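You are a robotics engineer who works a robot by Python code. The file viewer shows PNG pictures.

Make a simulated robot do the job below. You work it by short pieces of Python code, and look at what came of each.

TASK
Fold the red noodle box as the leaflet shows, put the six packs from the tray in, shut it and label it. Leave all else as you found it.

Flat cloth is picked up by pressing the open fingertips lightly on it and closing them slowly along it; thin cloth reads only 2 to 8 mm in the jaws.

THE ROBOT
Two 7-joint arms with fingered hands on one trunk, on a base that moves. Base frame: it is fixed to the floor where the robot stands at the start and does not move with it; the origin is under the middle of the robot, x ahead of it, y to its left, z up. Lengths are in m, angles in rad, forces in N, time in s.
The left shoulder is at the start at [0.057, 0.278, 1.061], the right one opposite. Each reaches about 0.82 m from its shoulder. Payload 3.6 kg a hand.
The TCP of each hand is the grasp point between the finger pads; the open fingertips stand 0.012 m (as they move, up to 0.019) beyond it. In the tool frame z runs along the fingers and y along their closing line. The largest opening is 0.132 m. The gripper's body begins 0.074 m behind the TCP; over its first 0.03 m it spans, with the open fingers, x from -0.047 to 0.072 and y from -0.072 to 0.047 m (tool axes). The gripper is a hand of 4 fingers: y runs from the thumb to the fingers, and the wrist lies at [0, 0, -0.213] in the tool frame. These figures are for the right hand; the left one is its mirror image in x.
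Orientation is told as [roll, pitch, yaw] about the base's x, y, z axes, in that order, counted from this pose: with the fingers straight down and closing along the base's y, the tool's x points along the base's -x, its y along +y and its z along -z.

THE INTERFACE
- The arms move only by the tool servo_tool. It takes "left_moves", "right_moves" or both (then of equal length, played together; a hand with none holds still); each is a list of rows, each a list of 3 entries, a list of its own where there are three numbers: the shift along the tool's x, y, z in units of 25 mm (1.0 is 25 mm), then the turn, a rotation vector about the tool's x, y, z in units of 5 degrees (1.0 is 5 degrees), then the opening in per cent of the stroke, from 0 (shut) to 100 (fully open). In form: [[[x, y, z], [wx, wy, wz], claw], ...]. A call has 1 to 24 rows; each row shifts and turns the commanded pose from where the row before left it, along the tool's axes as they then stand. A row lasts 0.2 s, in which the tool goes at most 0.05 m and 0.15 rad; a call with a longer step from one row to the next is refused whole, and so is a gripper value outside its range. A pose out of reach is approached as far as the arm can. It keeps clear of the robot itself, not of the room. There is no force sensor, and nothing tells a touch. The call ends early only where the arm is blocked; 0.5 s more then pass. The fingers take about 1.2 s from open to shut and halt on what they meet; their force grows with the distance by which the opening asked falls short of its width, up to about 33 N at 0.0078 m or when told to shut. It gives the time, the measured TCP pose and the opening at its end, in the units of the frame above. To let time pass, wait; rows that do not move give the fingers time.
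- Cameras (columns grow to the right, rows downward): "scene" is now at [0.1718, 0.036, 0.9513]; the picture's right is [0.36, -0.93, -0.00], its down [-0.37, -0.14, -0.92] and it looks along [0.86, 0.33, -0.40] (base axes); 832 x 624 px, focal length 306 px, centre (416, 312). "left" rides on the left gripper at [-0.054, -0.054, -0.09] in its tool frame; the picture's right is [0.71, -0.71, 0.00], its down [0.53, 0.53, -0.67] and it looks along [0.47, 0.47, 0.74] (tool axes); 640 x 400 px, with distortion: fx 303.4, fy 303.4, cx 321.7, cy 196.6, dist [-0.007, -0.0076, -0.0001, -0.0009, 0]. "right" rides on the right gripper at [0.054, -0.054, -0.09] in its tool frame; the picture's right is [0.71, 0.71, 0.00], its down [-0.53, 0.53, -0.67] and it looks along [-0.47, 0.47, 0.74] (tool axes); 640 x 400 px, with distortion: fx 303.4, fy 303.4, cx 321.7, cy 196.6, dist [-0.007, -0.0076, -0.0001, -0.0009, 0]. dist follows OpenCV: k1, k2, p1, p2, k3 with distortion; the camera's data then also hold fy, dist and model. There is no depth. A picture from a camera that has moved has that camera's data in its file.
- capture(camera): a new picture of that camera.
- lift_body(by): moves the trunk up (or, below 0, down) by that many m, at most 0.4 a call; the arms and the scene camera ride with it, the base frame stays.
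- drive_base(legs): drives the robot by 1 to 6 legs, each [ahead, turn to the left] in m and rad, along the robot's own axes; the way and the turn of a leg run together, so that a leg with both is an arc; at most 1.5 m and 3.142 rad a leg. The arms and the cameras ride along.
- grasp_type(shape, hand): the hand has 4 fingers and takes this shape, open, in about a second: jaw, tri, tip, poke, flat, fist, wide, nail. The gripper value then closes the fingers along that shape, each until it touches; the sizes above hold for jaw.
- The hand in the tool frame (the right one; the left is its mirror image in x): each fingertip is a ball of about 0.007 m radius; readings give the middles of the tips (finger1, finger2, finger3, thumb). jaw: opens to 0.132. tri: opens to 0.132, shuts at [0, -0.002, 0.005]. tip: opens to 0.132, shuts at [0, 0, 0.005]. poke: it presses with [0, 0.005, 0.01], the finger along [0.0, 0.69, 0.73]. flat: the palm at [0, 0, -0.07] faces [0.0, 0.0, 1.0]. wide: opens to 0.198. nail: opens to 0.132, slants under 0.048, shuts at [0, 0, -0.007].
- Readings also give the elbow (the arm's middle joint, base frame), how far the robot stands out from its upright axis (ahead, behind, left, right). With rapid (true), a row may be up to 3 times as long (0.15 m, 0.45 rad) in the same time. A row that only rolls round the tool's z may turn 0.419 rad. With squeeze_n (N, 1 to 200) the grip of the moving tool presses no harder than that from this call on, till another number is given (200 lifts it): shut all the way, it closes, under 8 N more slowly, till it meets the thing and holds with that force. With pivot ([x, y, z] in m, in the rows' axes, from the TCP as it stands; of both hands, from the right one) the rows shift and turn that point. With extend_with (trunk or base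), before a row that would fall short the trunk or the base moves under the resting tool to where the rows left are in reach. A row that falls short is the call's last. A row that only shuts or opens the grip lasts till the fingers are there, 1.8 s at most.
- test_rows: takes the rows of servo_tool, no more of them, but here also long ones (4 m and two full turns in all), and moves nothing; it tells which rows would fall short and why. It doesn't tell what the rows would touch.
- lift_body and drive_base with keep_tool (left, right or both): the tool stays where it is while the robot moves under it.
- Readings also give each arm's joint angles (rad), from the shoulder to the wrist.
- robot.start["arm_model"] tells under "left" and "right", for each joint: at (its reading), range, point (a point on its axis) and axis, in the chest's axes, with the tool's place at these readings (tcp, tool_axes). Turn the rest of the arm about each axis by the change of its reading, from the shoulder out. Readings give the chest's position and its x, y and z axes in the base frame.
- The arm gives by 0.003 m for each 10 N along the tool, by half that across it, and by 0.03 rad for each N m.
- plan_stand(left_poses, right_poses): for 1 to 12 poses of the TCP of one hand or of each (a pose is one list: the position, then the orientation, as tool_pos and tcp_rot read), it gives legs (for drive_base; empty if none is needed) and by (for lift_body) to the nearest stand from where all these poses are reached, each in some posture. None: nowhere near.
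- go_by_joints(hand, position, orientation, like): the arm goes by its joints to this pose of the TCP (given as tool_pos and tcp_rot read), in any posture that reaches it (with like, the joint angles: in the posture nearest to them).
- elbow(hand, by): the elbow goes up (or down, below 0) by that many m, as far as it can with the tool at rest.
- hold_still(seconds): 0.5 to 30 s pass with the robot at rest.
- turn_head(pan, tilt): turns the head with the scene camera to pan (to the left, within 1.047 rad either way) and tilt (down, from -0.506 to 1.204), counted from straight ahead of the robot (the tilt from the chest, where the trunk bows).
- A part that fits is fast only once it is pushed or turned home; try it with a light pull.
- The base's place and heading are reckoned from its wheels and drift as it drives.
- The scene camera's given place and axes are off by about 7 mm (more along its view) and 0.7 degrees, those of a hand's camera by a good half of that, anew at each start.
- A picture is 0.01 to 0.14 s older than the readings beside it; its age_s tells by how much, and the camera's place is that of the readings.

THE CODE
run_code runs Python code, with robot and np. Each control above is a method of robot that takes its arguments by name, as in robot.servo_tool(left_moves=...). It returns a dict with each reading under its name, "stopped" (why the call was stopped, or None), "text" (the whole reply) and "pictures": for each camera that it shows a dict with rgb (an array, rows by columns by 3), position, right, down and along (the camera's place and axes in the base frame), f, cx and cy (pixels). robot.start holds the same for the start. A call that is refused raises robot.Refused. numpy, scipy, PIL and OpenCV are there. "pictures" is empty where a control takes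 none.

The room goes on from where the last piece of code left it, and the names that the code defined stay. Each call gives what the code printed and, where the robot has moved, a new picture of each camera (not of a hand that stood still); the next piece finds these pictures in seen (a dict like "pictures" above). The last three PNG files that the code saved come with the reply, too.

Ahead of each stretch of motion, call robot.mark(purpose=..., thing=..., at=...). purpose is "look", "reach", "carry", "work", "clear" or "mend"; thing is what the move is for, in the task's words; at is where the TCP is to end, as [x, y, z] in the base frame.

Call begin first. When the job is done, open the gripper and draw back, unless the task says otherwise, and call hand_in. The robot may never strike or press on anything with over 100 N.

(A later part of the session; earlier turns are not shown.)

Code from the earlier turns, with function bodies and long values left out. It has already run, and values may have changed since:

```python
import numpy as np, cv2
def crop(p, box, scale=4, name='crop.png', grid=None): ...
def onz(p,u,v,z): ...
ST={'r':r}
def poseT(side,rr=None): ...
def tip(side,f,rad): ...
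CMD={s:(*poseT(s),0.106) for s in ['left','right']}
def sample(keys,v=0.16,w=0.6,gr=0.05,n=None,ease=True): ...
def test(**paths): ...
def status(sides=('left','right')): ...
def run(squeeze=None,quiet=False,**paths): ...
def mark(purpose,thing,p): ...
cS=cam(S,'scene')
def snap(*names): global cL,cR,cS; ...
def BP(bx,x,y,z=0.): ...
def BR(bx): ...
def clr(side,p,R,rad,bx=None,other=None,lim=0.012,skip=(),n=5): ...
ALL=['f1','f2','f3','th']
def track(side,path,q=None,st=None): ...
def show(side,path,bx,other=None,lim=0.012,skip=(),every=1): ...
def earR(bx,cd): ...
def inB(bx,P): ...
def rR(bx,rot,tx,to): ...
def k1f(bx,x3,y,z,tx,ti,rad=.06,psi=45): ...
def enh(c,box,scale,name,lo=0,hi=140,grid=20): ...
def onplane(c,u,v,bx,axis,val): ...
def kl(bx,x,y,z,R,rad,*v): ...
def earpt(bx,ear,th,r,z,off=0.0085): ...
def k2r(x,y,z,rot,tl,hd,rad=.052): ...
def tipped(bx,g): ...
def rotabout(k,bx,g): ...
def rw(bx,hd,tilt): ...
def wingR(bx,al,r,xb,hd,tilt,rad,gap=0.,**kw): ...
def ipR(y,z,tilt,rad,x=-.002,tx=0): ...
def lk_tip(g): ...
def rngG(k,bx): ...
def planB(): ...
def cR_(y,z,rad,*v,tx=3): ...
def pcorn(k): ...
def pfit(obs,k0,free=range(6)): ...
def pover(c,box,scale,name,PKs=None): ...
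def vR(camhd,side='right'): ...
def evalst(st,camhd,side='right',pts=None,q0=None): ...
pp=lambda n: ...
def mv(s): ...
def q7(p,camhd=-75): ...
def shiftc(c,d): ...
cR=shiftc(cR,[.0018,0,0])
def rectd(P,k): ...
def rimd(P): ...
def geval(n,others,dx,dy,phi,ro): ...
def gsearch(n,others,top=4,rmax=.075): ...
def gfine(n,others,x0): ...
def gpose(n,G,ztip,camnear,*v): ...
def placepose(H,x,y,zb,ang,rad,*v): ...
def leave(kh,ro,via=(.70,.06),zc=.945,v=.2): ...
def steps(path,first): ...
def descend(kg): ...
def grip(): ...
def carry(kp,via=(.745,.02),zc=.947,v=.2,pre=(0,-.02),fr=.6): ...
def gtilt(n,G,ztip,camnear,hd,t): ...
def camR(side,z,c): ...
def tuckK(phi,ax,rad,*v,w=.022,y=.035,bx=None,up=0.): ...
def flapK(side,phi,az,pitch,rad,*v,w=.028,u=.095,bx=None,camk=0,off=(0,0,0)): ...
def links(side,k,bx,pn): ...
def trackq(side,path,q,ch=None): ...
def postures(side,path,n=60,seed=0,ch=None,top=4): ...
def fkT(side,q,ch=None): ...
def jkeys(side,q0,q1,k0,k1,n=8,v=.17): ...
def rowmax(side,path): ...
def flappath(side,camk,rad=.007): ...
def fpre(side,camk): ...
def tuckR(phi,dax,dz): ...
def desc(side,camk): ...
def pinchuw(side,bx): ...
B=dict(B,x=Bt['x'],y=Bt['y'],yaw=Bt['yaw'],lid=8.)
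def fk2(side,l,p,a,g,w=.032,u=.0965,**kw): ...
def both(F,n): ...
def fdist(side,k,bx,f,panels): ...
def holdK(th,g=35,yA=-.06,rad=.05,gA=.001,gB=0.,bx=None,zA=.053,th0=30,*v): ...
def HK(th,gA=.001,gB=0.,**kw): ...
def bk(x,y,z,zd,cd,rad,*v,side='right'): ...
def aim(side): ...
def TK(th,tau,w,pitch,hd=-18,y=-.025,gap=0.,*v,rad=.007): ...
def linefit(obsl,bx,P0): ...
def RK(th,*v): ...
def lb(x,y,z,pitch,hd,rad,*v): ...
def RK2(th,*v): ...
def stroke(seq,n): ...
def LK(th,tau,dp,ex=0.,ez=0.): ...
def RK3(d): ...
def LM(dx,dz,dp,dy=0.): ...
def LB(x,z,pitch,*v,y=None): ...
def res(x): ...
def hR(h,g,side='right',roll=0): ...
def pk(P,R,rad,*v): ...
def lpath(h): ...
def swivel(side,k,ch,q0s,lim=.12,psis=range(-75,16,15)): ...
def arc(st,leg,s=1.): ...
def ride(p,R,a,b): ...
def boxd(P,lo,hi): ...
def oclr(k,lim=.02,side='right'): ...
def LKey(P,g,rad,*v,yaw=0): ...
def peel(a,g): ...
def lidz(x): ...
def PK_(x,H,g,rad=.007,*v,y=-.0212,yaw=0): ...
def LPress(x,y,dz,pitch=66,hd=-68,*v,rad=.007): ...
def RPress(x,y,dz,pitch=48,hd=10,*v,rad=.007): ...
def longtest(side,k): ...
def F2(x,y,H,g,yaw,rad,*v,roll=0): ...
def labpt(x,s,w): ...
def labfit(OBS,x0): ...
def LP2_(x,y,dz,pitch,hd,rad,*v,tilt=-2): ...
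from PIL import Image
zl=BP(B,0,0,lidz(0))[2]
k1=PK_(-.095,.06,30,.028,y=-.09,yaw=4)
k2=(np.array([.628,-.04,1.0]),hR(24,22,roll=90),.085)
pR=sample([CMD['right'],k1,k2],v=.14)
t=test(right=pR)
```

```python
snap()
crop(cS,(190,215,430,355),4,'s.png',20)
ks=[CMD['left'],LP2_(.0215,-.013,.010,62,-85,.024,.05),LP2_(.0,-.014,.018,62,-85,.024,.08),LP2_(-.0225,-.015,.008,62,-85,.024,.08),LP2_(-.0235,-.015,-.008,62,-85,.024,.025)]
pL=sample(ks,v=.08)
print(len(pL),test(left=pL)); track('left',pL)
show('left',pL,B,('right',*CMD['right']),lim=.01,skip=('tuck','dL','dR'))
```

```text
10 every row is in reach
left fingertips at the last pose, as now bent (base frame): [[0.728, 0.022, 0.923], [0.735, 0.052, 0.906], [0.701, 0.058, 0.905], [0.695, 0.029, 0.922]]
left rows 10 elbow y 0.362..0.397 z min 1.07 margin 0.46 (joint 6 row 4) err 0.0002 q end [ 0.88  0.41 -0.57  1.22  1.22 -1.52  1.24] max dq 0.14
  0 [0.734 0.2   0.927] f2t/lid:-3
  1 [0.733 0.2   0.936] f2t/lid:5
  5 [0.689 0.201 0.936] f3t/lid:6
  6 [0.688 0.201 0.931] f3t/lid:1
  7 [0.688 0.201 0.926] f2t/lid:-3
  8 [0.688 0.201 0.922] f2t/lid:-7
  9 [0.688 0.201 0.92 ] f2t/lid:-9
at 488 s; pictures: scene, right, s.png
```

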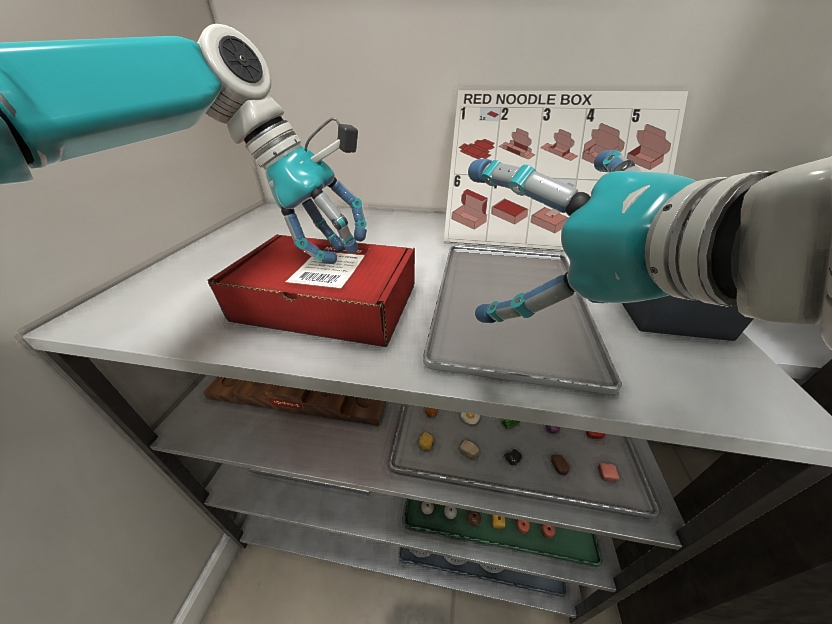

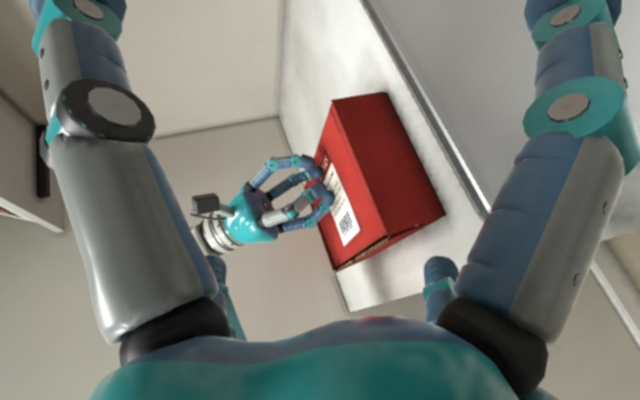

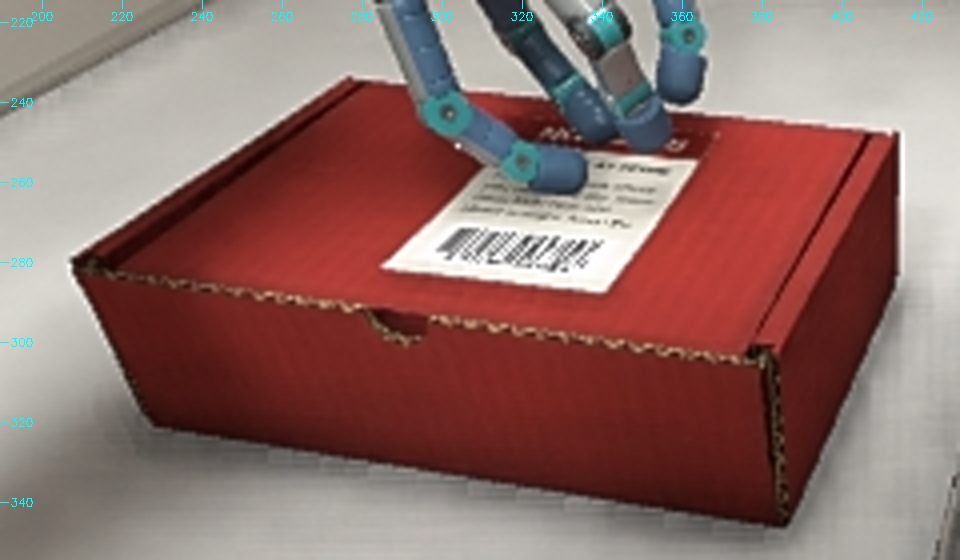

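```python
ks=[CMD['left'],LP2_(.0215,-.013,.010,62,-85,.024,.05),LP2_(.0,-.014,.018,62,-85,.024,.08,tilt=-3),LP2_(-.0235,-.015,.008,62,-85,.024,.08,tilt=-3.5),LP2_(-.0245,-.015,-.008,62,-85,.024,.025,tilt=-3.5)]
pL=sample(ks,v=.08)
t=test(left=pL)
if t.startswith('every'):
    mark('work','label',ks[-1][0]); run(left=pL)
    snap(); crop(cS,(190,215,430,355),4,'s.png',20); crop(cR,(280,80,460,280),4,'r.png',20)
    p,R=poseT('left')
    for f in ALL: print(f,inB(B,p+R@tip('left',f,.024)))
```

```text
left p [0.686 0.201 0.927] dev mm [-0.2 -0.   6.6] rot dev deg [ 0.28 -0.52 -0.07] open 0.0356 elbow [0.403 0.405 1.071] q [ 0.86  0.44 -0.58  1.29  1.22 -1.5   1.27]
f1 [[-0.006 -0.043  0.091]]
f2 [[-0.008 -0.014  0.075]]
f3 [[-0.041 -0.016  0.072]]
th [[-0.04  -0.046  0.088]]
at 491 s; pictures: scene, left, s.png, r.png
```

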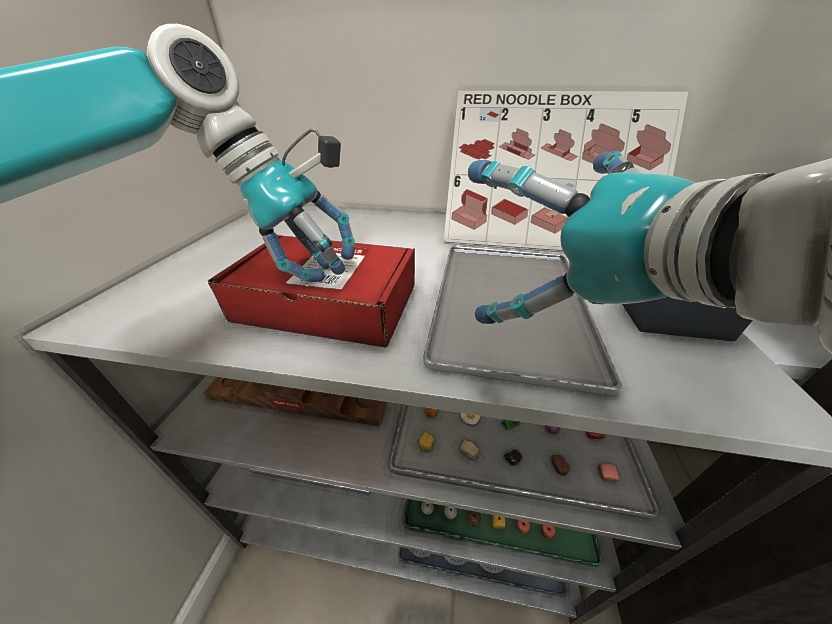

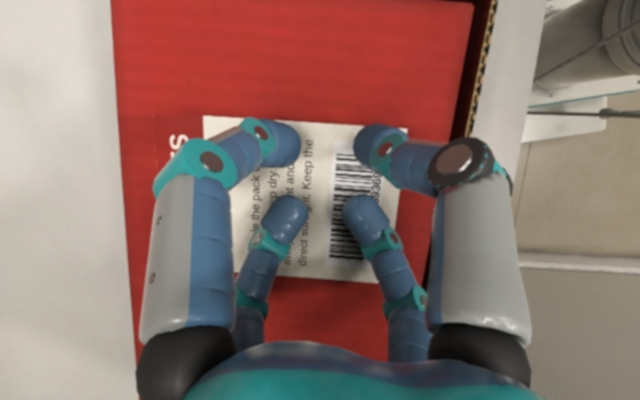

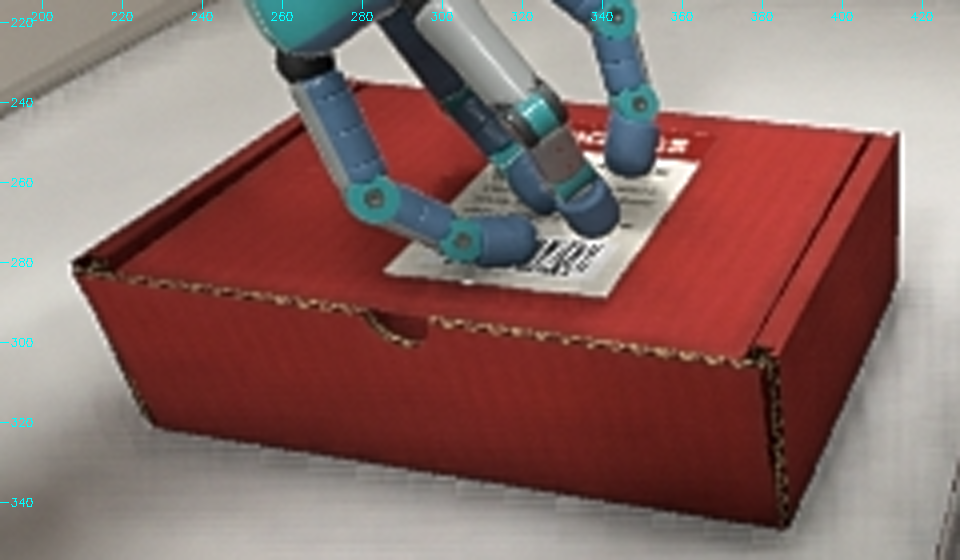

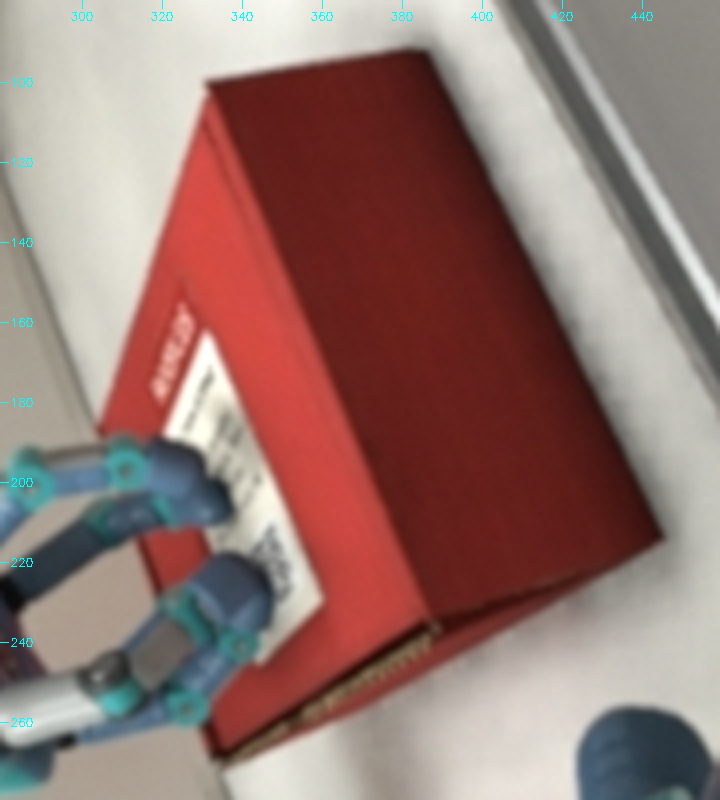

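```python
k0=LP2_(-.0245,-.015,-.0105,62,-85,.024,.025,tilt=-3.5)
mark('work','label',k0[0]); run(left=[k0[:3],k0[:3]])
ks=[CMD['left'],LP2_(-.0245,-.015,.008,62,-85,.024,.05,tilt=-3.5),LP2_(-.026,-.005,.04,61,-83,.03,.09,tilt=-3)]
pL=sample(ks,v=.08)
t=test(left=pL)
if t.startswith('every'):
    mark('clear','label',ks[-1][0]); run(left=pL)
    snap(); crop(cS,(190,215,430,355),4,'s.png',20); crop(cR,(280,80,460,280),4,'r.png',20); crop(cL,(140,40,500,330),3,'l.png',20)
```

```text
left p [0.686 0.201 0.927] dev mm [-0.1  0.   9.3] rot dev deg [ 0.32 -0.64 -0.03] open 0.0346 elbow [0.405 0.401 1.07 ] q [ 0.86  0.43 -0.58  1.29  1.22 -1.5   1.27]
left p [0.686 0.209 0.967] dev mm [-0.1  1.8 -3.3] rot dev deg [ 0.19  0.   -0.29] open 0.0461 elbow [0.405 0.414 1.082] q [ 0.89  0.47 -0.53  1.35  1.26 -1.58  1.35]
at 493 s; pictures: scene, left, s.png, r.png, l.png
```

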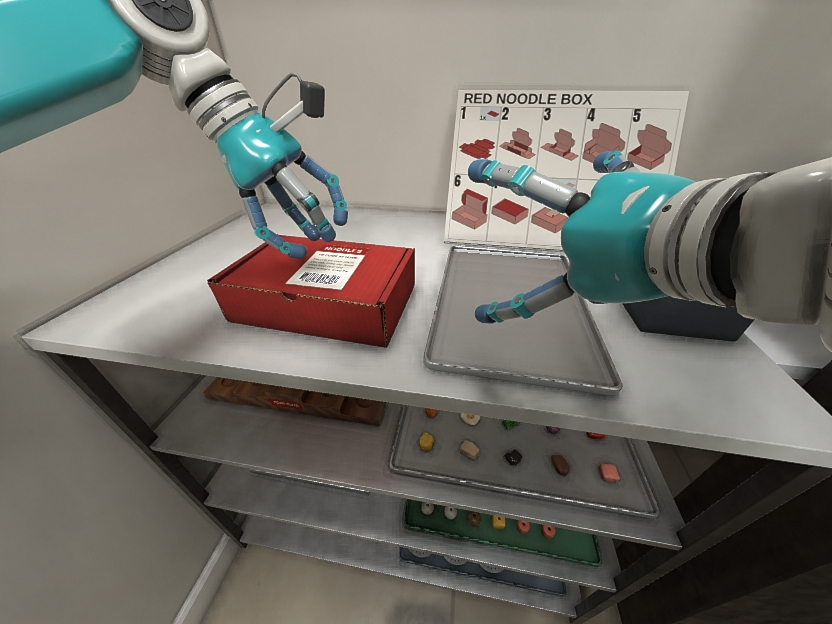

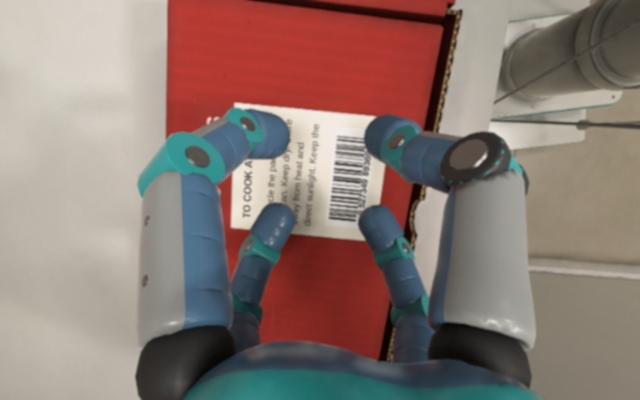

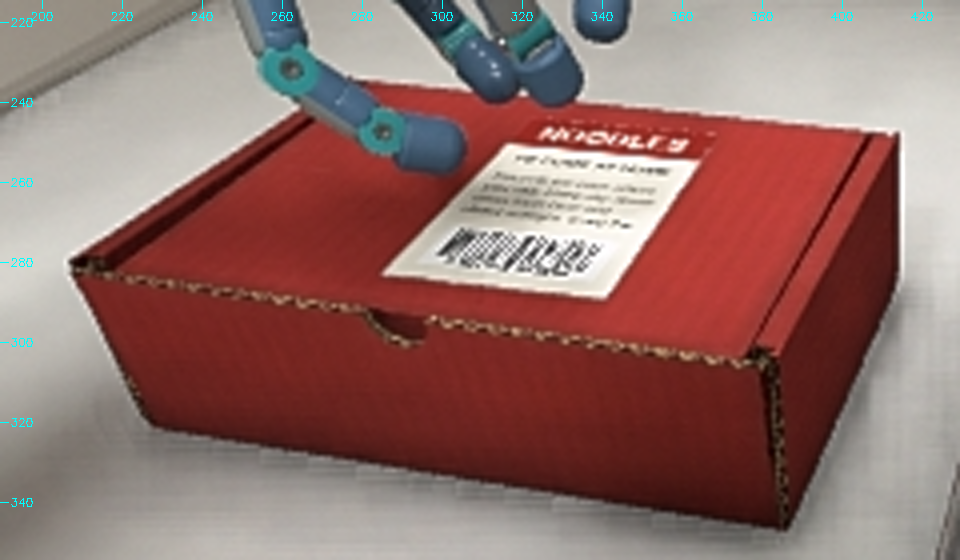

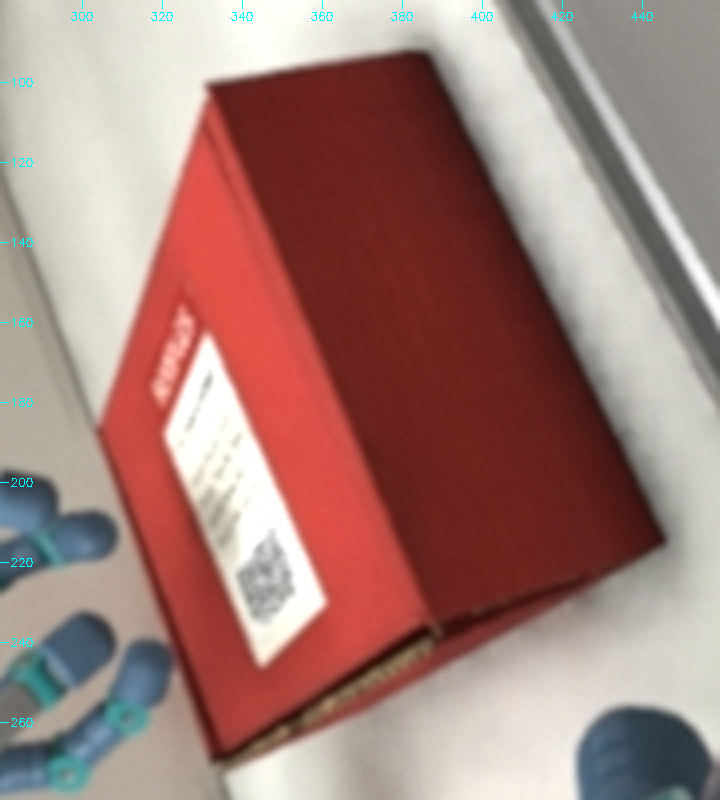

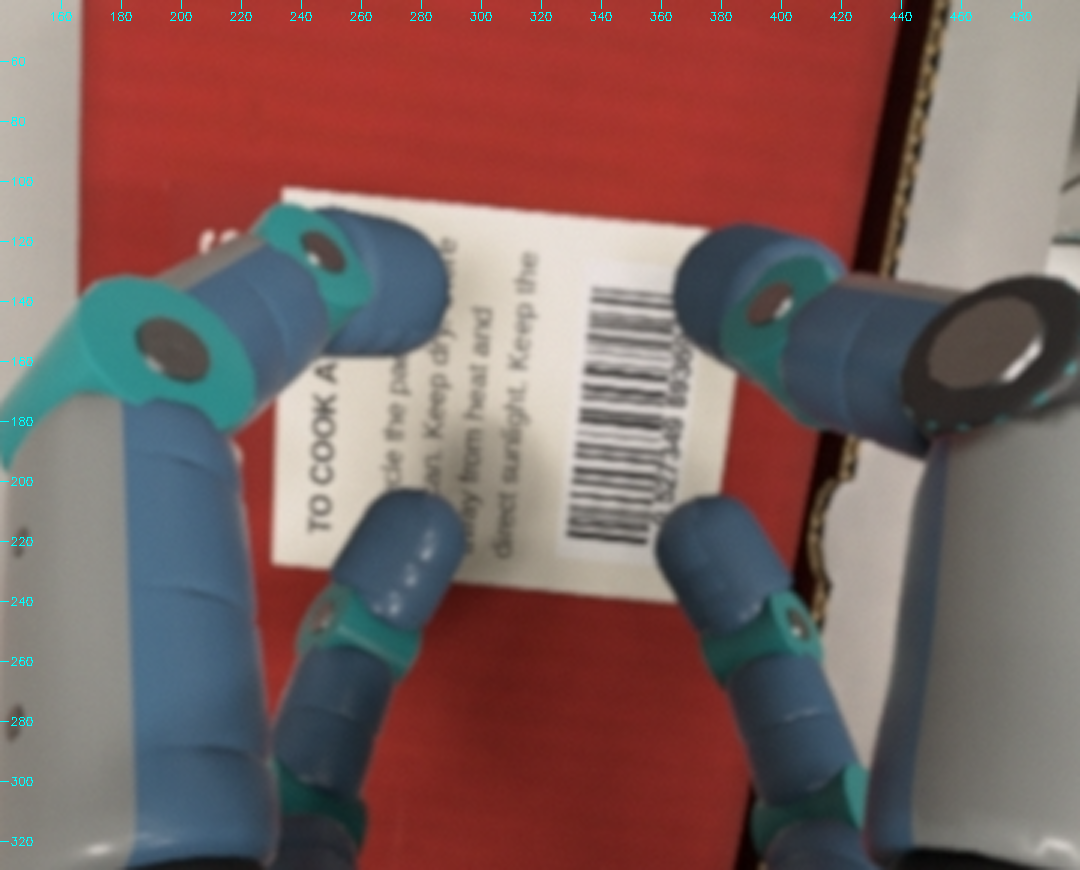

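```python
best=[]
for P in ([.63,.27,1.05],[.62,.29,1.04],[.64,.30,1.05],[.62,.25,1.04]):
  for hd,pt in ((-45,40),(-55,45),(-35,35),(-60,40),(-45,30)):
    k=(np.array(P),BR(B)@hR(hd,pt,'left'),.085)
    pL=sample([CMD['left'],k],v=.13,gr=.06)
    r_=trackq('left',pL,np.array(ST['r']['left_joint angles']))
    if r_ is None: continue
    Q,E,m,dq=r_
    print(P,hd,pt,len(pL),'elb y %.3f'%E[:,1].max(),'m %.2f dq %.2f'%(m,dq),Q[-1].round(2),clr('left',*pL[-1],B,('right',*CMD['right']),lim=.08,skip=('tuck','dL','dR')))
```

```text
[0.63, 0.27, 1.05] -45 40 8 elb y 0.475 m 0.44 dq 0.10 [ 0.49  0.64 -0.16  1.99  1.2  -1.39  2.04] 
[0.63, 0.27, 1.05] -55 45 6 elb y 0.480 m 0.44 dq 0.11 [ 0.59  0.66 -0.2   1.88  1.33 -1.5   1.88] 
[0.63, 0.27, 1.05] -35 35 9 elb y 0.465 m 0.41 dq 0.11 [ 0.39  0.59 -0.14  2.1   1.03 -1.3   2.19] 
[0.63, 0.27, 1.05] -60 40 6 elb y 0.477 m 0.44 dq 0.10 [ 0.56  0.65 -0.16  1.82  1.42 -1.47  1.73] 
[0.63, 0.27, 1.05] -45 30 9 elb y 0.464 m 0.45 dq 0.09 [ 0.38  0.59 -0.09  2.    1.25 -1.26  1.91] f2t/iL:79 f2t/sL:79
[0.62, 0.29, 1.04] -45 40 8 elb y 0.484 m 0.44 dq 0.10 [ 0.43  0.67 -0.12  1.99  1.24 -1.38  1.98] f2t/oL:76 f2t/sL:76 f2t/iL:76 f2t/front:77 f2t/efL:79
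[0.62, 0.29, 1.04] -55 45 7 elb y 0.489 m 0.43 dq 0.10 [ 0.53  0.7  -0.17  1.88  1.36 -1.49  1.83] f2t/sL:80 f2t/iL:80 f2t/oL:80
[0.62, 0.29, 1.04] -35 35 9 elb y 0.473 m 0.41 dq 0.11 [ 0.33  0.62 -0.1   2.1   1.07 -1.28  2.13] f2t/oL:74 f2t/front:74 f2t/sL:74 f2t/iL:74 f2t/efL:76
[0.62, 0.29, 1.04] -60 40 7 elb y 0.486 m 0.44 dq 0.09 [ 0.51  0.68 -0.13  1.82  1.46 -1.47  1.68] f2t/iL:75 f2t/sL:75 f2t/oL:76 f2t/front:78 f2t/efL:78
[0.62, 0.29, 1.04] -45 30 9 elb y 0.471 m 0.45 dq 0.09 [ 0.33  0.62 -0.05  1.99  1.31 -1.25  1.85] f2t/sL:69 f2t/iL:69 f2t/oL:69 f2t/front:70 f2t/efL:72
[0.64, 0.3, 1.05] -45 40 8 elb y 0.484 m 0.44 dq 0.09 [ 0.49  0.67 -0.12  1.91  1.27 -1.39  1.95] 
[0.64, 0.3, 1.05] -55 45 7 elb y 0.488 m 0.43 dq 0.08 [ 0.6   0.7  -0.17  1.79  1.38 -1.5   1.8 ] 
[0.64, 0.3, 1.05] -35 35 9 elb y 0.475 m 0.45 dq 0.10 [ 0.4   0.63 -0.1   2.03  1.1  -1.29  2.1 ] 
[0.64, 0.3, 1.05] -60 40 7 elb y 0.485 m 0.43 dq 0.07 [ 0.58  0.68 -0.13  1.73  1.47 -1.49  1.65] 
[0.64, 0.3, 1.05] -45 30 9 elb y 0.473 m 0.45 dq 0.08 [ 0.39  0.62 -0.05  1.91  1.33 -1.26  1.82] 
[0.62, 0.25, 1.04] -45 40 8 elb y 0.467 m 0.44 dq 0.11 [ 0.46  0.61 -0.2   2.05  1.15 -1.38  2.08] f2t/front:76 f2t/sL:78 f2t/iL:78 f2t/lid:79
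[0.62, 0.25, 1.04] -55 45 6 elb y 0.473 m 0.44 dq 0.12 [ 0.56  0.64 -0.23  1.94  1.28 -1.48  1.93] 
[0.62, 0.25, 1.04] -35 35 9 elb y 0.459 m 0.36 dq 0.11 [ 0.37  0.56 -0.18  2.15  0.96 -1.3   2.22] f2t/front:73 f2t/sL:76 f2t/iL:76 f2t/lid:78 f2t/oL:79
[0.62, 0.25, 1.04] -60 40 6 elb y 0.471 m 0.44 dq 0.11 [ 0.53  0.62 -0.19  1.88  1.38 -1.45  1.78] f2t/front:78 f2t/lid:79
[0.62, 0.25, 1.04] -45 30 9 elb y 0.458 m 0.45 dq 0.10 [ 0.35  0.56 -0.13  2.05  1.2  -1.24  1.94] f2t/front:70 f2t/lid:73 f2t/sL:74 f2t/iL:74 f2t/oL:77
at 493 s; pictures: none, as the robot has not moved
```

```python
k=(np.array([.63,.27,1.055]),BR(B)@hR(-52,42,'left'),.085)
pL=sample([CMD['left'],k],v=.12,gr=.05)
t=test(left=pL); show('left',pL,B,('right',*CMD['right']),lim=.03,skip=('tuck','dL','dR'))
if t.startswith('every'):
    mark('clear','red noodle box',k[0]); run(left=pL)
    snap(); crop(cS,(190,215,430,355),4,'s.png',20); crop(cS,(440,80,700,260),4,'lf.png',20)
```

```text
left p [0.63  0.27  1.054] dev mm [ 0.1  0.5 -0.5] rot dev deg [0.08 0.02 0.19] open 0.1332 elbow [0.308 0.478 1.039] q [ 0.55  0.65 -0.17  1.92  1.3  -1.46  1.92]
at 495 s; pictures: scene, left, s.png, lf.png
```

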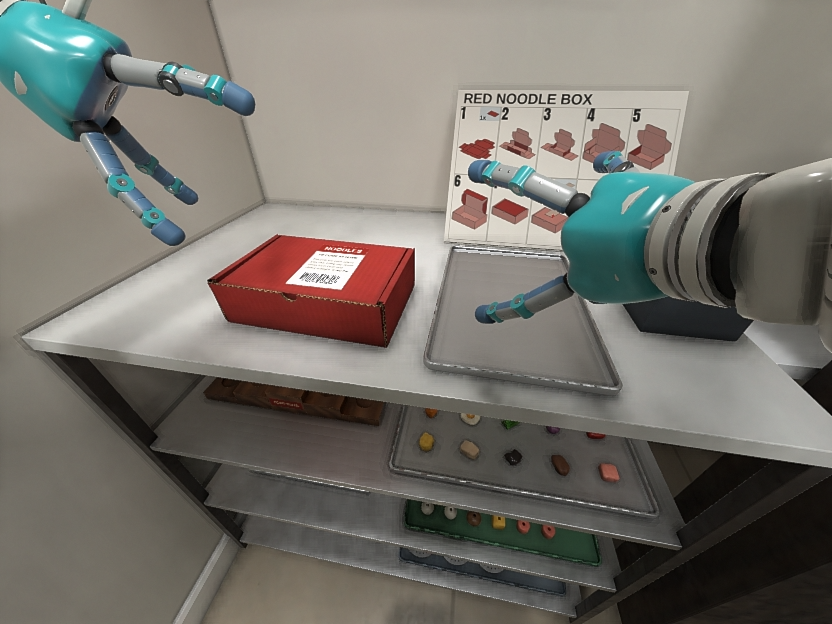

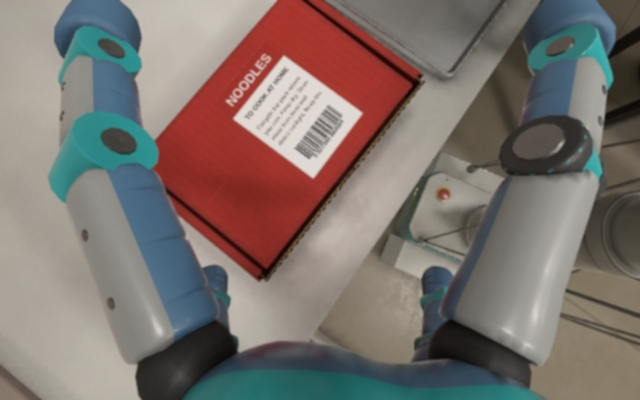

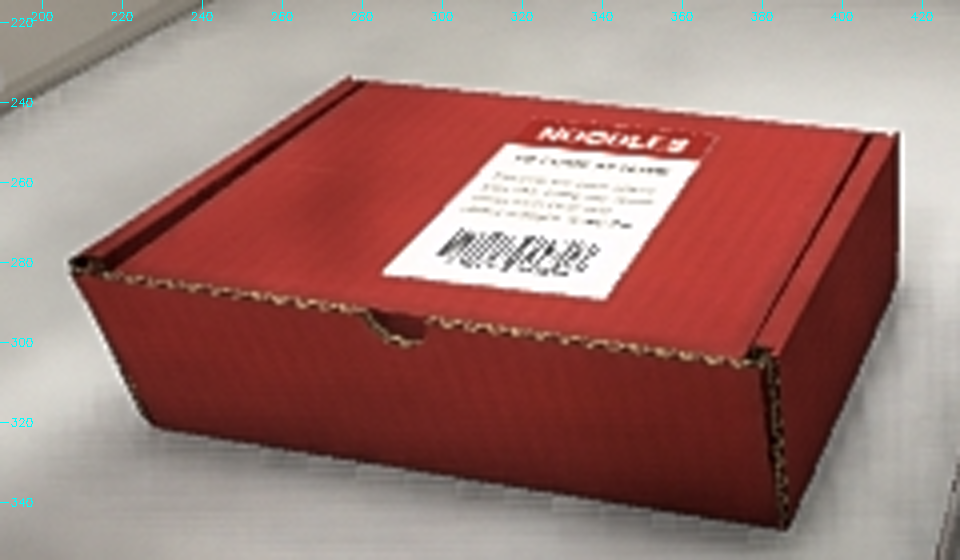

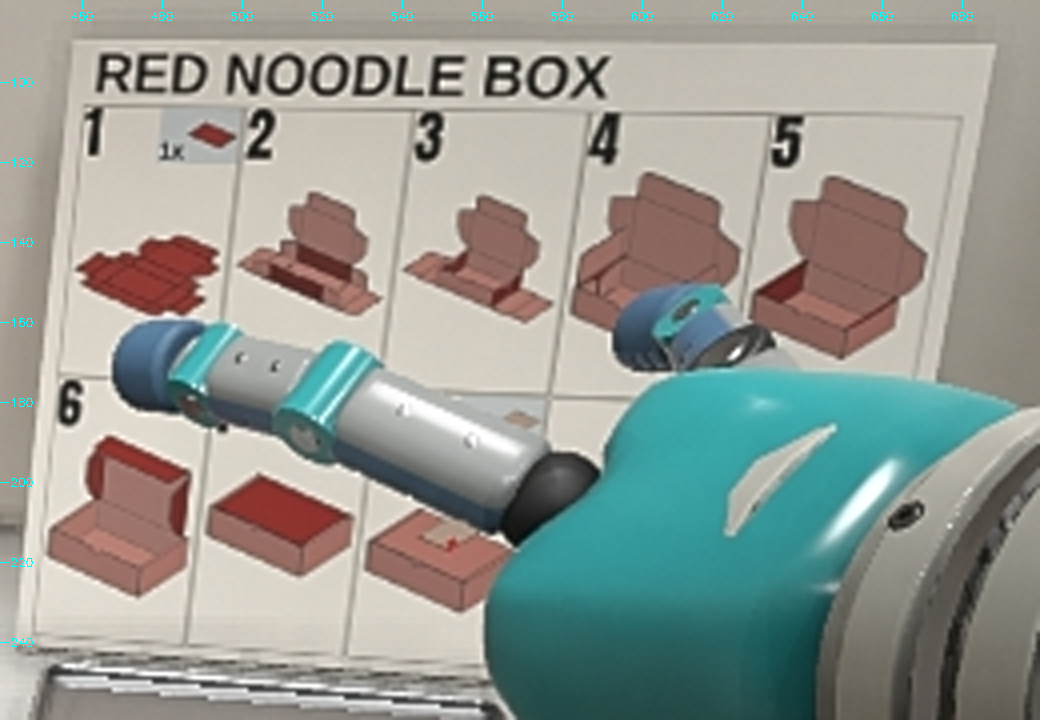

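```python
crop(cL,(140,0,440,290),3,'l.png',20)
for nm,uv in dict(white_backL=(233,118),white_backR=(287,54),frontR=(363,113),frontL=(312,179)).items():
    P=onz(cL,*uv,zl); x=inB(B,P)[0,0]; P=onz(cL,*uv,BP(B,0,0,lidz(x))[2]); print(nm,inB(B,P))
Image.fromarray(robot.start['pictures']['scene']['rgb']).save('start.png')
```

```text
white_backL [[0.035 0.022 0.068]]
white_backR [[ 0.035 -0.056  0.068]]
frontR [[-0.055 -0.056  0.066]]
frontL [[-0.056  0.022  0.065]]
at 495 s; pictures: l.png, start.png
```

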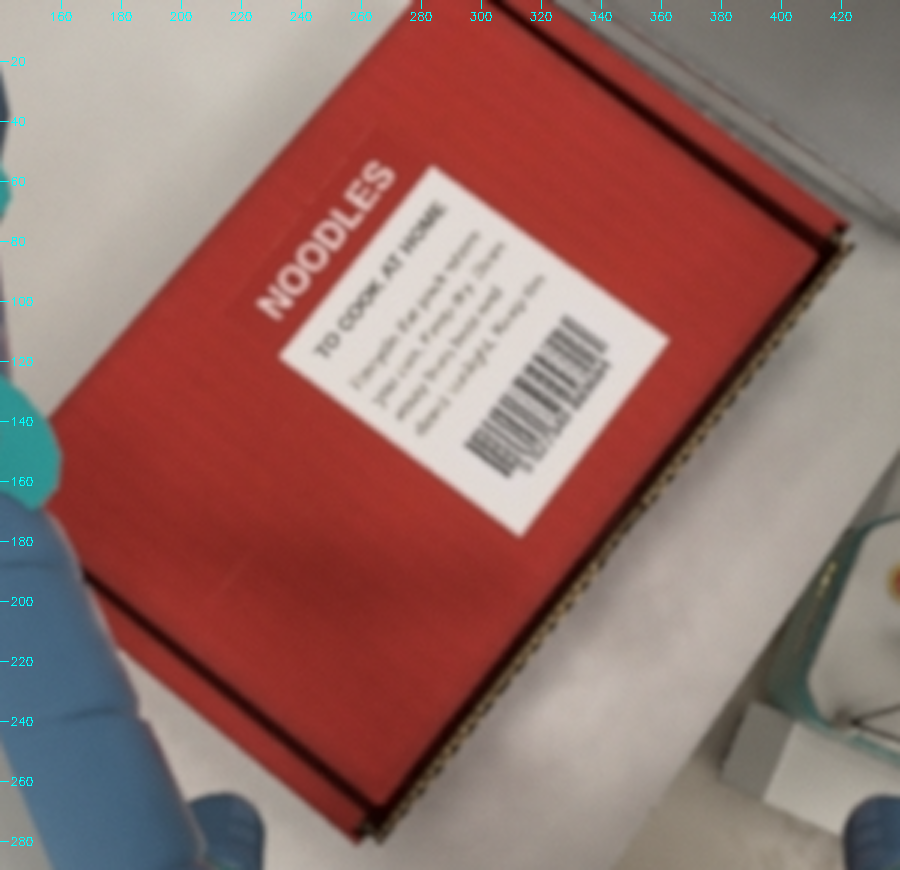

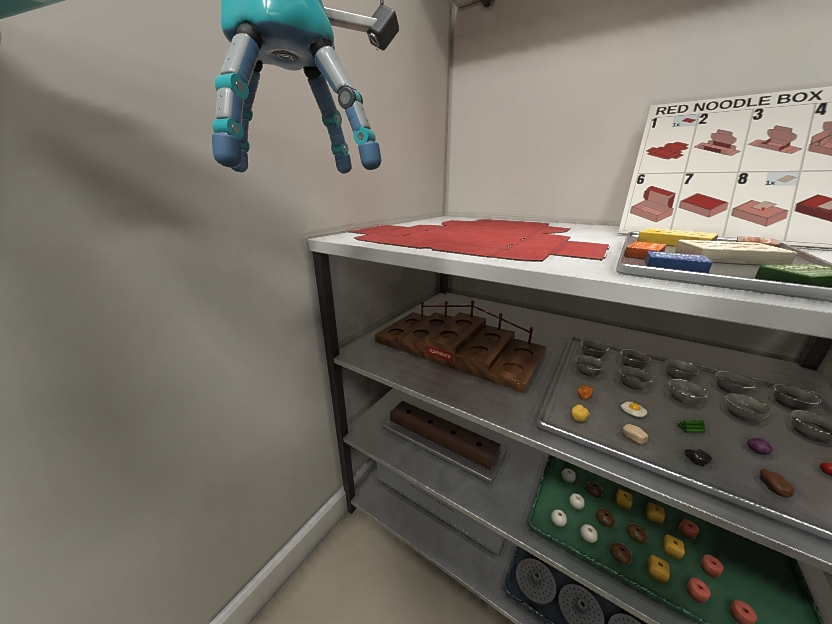

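Request:
hand_in()

```text
Handed in.
```

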